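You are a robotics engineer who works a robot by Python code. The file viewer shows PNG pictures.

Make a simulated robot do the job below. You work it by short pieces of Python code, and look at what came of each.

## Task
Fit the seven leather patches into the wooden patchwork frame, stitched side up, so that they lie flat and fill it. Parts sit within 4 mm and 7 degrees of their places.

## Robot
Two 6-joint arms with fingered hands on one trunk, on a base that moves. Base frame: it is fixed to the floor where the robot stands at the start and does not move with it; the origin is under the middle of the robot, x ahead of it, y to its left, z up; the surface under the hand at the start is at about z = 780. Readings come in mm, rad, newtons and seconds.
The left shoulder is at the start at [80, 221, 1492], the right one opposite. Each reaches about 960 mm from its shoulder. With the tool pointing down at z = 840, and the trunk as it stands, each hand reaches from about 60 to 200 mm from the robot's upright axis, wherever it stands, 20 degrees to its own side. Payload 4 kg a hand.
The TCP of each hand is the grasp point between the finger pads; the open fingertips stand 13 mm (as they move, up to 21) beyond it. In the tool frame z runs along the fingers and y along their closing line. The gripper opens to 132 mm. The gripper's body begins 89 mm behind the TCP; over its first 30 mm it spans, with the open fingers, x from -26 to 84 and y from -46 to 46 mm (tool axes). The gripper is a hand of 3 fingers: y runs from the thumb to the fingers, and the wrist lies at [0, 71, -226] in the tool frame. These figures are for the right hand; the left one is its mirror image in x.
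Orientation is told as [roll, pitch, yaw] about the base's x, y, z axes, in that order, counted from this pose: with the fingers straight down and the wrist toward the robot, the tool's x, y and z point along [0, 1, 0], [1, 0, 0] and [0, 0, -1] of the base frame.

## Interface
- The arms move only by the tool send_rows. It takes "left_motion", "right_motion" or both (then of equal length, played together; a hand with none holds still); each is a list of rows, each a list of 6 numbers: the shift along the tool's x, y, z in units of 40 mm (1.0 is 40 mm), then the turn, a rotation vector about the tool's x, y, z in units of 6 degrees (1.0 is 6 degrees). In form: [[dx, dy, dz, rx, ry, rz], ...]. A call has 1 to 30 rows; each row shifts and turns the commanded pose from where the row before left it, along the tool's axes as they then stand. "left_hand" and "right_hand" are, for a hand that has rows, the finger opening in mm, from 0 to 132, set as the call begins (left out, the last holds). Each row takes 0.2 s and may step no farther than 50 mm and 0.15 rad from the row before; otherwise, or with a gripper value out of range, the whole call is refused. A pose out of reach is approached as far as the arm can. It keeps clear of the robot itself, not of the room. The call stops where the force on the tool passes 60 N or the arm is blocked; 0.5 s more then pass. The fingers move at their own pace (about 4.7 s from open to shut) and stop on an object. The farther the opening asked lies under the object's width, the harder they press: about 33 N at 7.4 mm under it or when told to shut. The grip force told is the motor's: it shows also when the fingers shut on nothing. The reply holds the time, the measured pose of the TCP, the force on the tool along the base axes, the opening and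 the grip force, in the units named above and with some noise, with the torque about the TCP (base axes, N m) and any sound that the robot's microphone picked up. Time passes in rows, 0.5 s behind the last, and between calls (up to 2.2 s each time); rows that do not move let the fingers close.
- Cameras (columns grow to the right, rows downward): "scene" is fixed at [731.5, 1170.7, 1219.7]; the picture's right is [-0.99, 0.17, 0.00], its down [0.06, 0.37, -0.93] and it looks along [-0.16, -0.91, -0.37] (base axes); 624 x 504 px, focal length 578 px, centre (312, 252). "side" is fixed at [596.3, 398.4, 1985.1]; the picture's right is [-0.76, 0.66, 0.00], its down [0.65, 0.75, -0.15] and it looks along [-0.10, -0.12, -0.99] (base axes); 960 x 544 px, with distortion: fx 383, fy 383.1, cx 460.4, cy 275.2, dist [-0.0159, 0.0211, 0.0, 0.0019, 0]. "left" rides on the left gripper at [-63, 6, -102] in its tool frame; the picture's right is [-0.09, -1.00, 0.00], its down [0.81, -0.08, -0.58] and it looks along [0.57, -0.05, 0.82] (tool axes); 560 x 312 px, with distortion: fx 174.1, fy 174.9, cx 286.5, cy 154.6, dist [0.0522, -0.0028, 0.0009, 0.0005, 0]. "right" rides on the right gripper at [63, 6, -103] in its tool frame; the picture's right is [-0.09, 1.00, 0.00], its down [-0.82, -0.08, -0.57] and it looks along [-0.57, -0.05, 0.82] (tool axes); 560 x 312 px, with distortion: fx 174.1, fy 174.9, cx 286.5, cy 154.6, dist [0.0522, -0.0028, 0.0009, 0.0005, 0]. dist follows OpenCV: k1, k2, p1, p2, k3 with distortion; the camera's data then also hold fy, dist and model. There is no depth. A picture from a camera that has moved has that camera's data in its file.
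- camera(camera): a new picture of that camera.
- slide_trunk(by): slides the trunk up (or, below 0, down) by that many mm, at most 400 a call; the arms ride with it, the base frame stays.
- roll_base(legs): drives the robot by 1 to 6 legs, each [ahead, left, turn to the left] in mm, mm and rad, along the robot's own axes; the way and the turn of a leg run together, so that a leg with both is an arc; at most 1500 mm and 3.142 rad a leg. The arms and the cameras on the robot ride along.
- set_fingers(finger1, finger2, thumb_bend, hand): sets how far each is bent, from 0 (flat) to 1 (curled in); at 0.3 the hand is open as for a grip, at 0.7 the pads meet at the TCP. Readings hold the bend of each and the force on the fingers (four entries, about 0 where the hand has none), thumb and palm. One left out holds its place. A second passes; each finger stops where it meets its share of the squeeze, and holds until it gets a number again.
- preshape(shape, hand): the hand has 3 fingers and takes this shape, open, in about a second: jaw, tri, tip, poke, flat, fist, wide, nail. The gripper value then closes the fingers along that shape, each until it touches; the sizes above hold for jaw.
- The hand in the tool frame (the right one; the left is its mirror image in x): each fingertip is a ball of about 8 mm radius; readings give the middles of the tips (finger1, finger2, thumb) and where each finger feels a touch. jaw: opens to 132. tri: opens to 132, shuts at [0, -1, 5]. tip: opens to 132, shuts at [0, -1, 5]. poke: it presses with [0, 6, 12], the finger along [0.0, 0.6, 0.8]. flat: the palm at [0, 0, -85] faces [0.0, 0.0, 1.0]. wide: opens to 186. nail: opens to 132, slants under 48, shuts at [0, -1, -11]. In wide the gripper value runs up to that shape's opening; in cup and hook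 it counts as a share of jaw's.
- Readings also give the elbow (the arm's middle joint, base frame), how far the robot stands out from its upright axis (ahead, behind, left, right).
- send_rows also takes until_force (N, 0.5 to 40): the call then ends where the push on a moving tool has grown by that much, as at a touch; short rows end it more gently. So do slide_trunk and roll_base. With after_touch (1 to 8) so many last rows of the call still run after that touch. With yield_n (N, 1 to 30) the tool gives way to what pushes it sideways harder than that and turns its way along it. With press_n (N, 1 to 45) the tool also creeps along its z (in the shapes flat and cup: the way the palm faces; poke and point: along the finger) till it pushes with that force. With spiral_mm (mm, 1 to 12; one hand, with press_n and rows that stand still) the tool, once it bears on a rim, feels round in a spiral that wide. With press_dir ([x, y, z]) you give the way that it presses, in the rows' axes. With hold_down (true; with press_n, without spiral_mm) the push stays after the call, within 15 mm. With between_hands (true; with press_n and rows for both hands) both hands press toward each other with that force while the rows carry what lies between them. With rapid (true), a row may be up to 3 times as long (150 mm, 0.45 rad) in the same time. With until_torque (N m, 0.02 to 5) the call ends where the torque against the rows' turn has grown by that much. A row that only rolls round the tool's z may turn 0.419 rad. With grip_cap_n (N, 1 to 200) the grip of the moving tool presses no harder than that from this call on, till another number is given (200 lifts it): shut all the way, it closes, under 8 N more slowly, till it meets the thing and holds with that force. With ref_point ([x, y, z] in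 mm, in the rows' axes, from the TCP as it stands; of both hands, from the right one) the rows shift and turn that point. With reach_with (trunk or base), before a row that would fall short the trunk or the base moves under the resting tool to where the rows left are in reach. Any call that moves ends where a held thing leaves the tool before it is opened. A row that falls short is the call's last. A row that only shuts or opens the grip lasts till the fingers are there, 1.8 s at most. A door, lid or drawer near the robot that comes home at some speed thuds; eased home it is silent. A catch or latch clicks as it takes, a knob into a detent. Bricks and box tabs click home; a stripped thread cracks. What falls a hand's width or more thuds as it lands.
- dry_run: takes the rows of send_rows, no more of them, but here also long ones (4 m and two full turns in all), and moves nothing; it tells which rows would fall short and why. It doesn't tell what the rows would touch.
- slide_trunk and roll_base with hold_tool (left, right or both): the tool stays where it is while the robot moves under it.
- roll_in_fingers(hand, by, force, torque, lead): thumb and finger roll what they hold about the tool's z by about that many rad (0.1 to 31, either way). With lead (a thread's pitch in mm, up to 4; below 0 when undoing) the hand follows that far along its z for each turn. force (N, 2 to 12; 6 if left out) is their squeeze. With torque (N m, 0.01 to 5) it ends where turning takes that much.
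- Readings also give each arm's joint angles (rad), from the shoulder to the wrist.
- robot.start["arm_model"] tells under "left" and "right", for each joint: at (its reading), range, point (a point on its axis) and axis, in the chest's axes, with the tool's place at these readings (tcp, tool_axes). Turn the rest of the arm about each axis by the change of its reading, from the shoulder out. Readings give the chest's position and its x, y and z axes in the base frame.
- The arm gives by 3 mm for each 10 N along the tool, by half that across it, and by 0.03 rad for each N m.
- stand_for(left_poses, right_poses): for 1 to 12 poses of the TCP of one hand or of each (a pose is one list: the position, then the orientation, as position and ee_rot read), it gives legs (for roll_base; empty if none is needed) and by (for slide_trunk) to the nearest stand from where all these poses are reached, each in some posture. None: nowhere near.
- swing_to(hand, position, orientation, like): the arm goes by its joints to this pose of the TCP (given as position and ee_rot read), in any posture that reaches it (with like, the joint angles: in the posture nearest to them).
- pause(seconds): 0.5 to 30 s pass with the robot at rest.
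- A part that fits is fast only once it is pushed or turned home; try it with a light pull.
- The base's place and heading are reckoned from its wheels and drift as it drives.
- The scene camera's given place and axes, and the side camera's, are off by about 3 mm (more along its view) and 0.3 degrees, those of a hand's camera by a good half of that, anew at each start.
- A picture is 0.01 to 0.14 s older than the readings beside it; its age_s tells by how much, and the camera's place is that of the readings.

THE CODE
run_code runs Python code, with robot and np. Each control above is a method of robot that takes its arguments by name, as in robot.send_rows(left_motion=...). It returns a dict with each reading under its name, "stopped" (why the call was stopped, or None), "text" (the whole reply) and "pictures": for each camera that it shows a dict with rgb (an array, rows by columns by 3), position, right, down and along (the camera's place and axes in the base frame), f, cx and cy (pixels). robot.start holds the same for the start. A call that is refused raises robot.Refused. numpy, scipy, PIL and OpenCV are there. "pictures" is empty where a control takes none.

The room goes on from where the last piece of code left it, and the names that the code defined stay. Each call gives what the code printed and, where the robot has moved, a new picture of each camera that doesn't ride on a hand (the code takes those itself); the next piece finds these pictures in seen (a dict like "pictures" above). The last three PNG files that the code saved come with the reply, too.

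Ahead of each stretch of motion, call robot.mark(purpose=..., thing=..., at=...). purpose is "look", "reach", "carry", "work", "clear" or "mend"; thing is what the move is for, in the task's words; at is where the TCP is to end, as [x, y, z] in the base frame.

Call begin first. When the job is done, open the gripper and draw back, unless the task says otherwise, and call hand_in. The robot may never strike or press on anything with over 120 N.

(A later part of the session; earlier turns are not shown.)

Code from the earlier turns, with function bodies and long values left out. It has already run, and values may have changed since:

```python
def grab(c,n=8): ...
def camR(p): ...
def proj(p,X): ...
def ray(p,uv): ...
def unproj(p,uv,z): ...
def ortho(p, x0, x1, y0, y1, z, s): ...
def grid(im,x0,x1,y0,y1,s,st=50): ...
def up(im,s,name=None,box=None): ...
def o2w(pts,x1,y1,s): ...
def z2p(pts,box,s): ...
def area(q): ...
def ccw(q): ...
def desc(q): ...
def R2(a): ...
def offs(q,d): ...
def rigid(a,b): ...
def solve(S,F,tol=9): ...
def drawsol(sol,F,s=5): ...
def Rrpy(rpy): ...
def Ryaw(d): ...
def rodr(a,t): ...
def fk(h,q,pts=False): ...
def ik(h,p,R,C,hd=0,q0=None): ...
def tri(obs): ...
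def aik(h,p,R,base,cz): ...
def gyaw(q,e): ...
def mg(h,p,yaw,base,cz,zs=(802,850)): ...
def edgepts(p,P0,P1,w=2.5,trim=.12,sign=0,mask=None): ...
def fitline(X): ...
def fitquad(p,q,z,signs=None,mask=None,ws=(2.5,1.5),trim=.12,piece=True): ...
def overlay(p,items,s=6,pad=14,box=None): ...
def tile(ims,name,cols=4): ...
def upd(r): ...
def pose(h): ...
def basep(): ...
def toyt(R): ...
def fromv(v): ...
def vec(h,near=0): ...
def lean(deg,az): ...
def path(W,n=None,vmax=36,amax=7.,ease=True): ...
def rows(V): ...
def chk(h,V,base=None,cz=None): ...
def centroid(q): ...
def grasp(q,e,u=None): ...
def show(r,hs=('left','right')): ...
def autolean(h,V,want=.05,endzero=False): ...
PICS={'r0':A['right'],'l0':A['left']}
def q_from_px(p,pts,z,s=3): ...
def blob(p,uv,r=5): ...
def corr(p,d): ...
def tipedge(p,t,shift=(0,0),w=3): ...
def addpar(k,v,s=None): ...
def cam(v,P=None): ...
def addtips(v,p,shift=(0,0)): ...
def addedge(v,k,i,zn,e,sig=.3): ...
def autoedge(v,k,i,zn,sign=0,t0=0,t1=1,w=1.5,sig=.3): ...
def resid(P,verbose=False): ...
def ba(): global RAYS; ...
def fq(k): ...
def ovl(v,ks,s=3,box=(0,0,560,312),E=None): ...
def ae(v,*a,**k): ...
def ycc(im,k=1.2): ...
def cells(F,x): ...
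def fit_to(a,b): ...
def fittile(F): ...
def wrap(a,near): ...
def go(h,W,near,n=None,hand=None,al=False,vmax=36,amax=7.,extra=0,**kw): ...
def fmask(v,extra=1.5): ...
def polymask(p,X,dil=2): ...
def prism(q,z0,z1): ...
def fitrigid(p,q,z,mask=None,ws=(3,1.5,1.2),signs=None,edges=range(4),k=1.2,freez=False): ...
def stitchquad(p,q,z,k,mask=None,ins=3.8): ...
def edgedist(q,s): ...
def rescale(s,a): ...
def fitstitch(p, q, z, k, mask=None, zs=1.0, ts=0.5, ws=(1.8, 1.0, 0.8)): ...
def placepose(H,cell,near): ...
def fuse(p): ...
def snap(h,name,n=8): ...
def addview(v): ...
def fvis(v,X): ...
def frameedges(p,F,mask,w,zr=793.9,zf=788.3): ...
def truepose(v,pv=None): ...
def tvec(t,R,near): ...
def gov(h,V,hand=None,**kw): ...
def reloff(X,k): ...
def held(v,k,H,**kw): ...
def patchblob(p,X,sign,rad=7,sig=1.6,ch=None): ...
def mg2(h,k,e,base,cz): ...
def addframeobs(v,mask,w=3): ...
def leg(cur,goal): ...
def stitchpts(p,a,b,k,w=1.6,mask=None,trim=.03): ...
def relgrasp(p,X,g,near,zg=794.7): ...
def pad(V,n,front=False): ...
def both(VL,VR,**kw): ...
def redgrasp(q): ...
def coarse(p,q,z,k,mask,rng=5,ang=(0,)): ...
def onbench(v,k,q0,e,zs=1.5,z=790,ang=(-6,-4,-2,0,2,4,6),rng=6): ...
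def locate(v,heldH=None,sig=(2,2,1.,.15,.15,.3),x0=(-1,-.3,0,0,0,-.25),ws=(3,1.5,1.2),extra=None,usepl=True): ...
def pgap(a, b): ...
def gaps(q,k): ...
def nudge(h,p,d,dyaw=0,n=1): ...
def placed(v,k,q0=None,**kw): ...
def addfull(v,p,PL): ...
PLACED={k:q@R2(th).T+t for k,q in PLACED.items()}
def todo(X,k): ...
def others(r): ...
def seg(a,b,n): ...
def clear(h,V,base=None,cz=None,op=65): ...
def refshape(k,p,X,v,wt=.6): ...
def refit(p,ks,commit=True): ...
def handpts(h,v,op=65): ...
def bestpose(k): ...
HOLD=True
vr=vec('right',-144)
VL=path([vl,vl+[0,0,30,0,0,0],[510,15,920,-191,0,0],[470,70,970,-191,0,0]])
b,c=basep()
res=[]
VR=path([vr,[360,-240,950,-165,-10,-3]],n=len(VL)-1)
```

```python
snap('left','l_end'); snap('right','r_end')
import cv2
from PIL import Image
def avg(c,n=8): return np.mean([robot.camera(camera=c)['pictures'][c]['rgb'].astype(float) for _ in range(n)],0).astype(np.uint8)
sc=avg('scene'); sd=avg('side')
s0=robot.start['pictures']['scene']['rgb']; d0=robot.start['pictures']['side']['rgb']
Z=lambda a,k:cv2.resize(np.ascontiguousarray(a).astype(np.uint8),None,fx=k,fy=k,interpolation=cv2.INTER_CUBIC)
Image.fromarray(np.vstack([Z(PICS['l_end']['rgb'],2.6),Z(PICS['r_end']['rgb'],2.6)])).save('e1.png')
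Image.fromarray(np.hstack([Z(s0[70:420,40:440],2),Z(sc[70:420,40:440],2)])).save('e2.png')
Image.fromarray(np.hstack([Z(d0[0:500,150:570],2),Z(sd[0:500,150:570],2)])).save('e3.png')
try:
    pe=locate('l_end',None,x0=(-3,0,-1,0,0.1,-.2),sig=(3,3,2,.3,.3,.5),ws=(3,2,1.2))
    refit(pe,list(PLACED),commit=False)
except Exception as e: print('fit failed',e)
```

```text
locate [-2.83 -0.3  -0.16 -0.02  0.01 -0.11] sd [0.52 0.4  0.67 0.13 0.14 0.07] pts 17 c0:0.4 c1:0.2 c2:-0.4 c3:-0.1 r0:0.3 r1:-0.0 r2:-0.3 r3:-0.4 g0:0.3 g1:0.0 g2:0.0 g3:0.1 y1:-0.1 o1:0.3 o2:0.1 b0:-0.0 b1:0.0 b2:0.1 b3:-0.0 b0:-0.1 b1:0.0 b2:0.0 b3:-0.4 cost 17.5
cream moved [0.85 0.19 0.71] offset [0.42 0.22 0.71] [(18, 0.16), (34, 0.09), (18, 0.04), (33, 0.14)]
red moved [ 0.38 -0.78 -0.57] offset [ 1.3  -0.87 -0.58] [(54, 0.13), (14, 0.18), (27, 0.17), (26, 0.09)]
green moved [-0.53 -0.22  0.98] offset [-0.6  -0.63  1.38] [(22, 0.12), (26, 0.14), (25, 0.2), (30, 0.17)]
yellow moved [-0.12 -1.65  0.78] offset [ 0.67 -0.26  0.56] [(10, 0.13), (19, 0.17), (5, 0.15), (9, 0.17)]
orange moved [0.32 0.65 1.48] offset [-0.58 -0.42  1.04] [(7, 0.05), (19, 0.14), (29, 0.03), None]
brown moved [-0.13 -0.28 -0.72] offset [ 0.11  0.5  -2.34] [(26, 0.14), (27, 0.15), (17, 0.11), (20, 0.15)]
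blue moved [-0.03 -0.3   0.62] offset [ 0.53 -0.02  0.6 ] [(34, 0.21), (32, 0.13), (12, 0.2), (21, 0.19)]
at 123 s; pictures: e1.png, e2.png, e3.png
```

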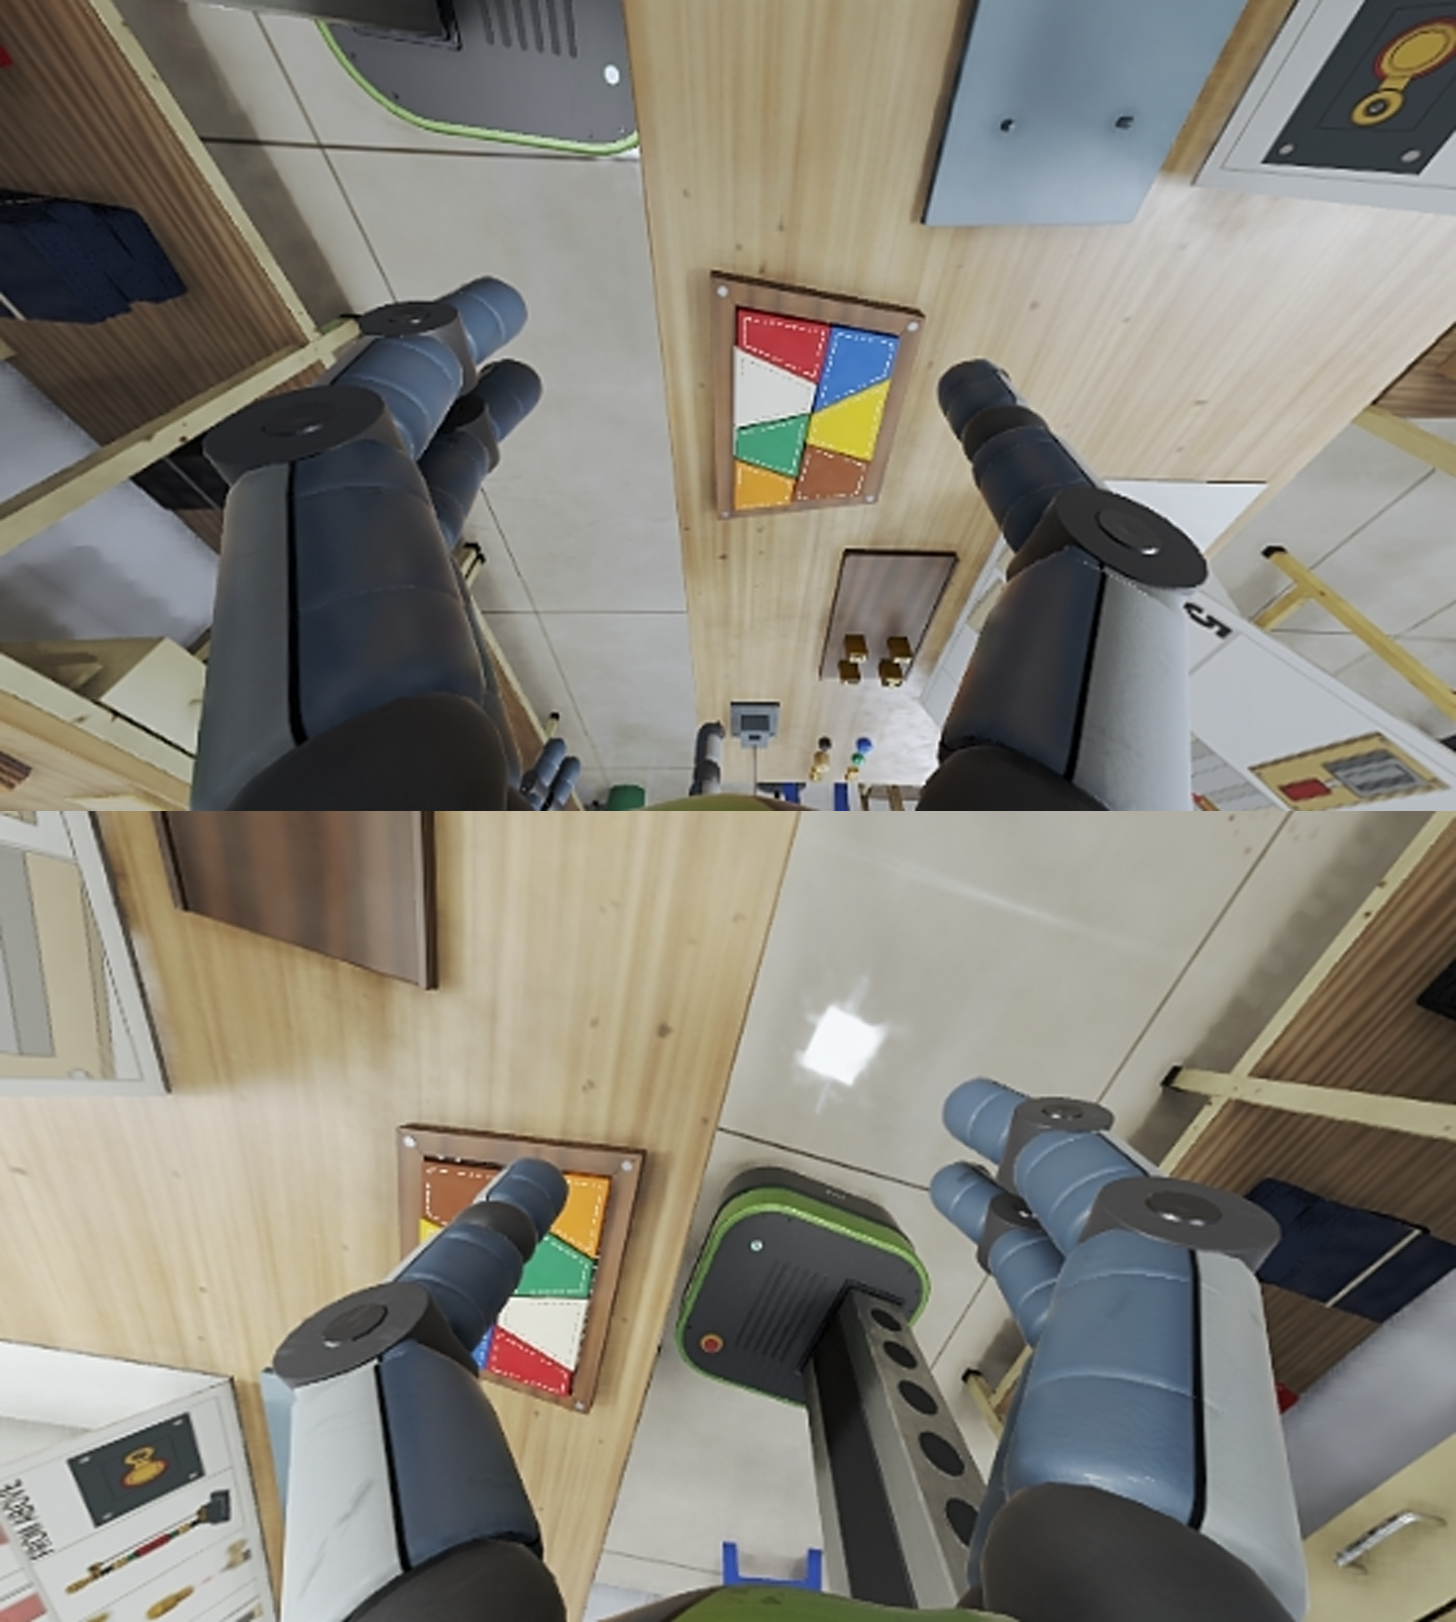

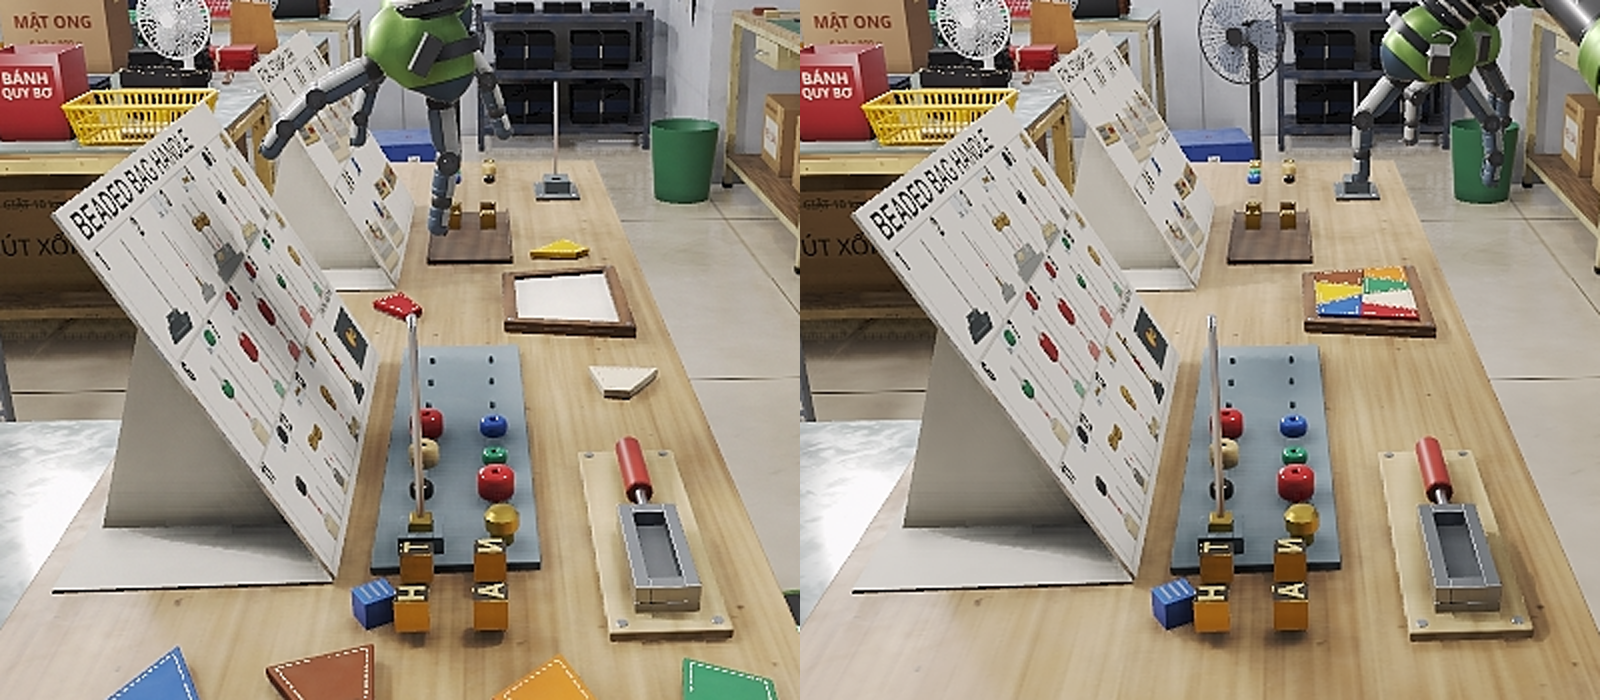

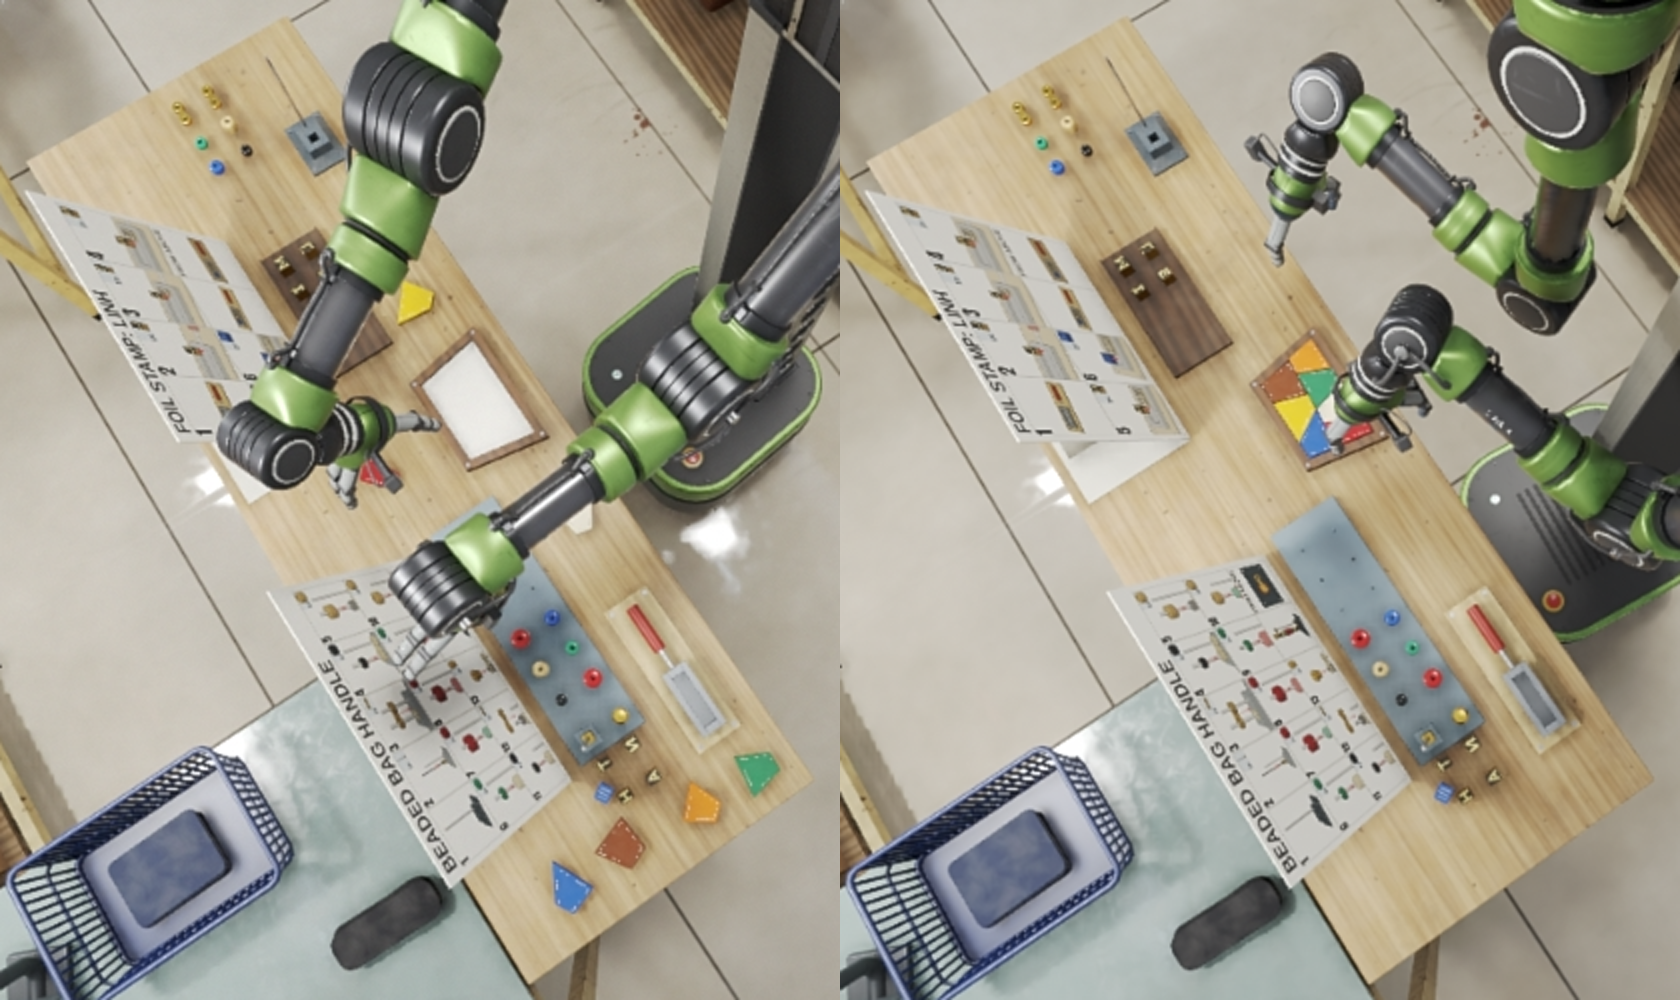

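Request:
hand_in()

```text
Handed in.
```

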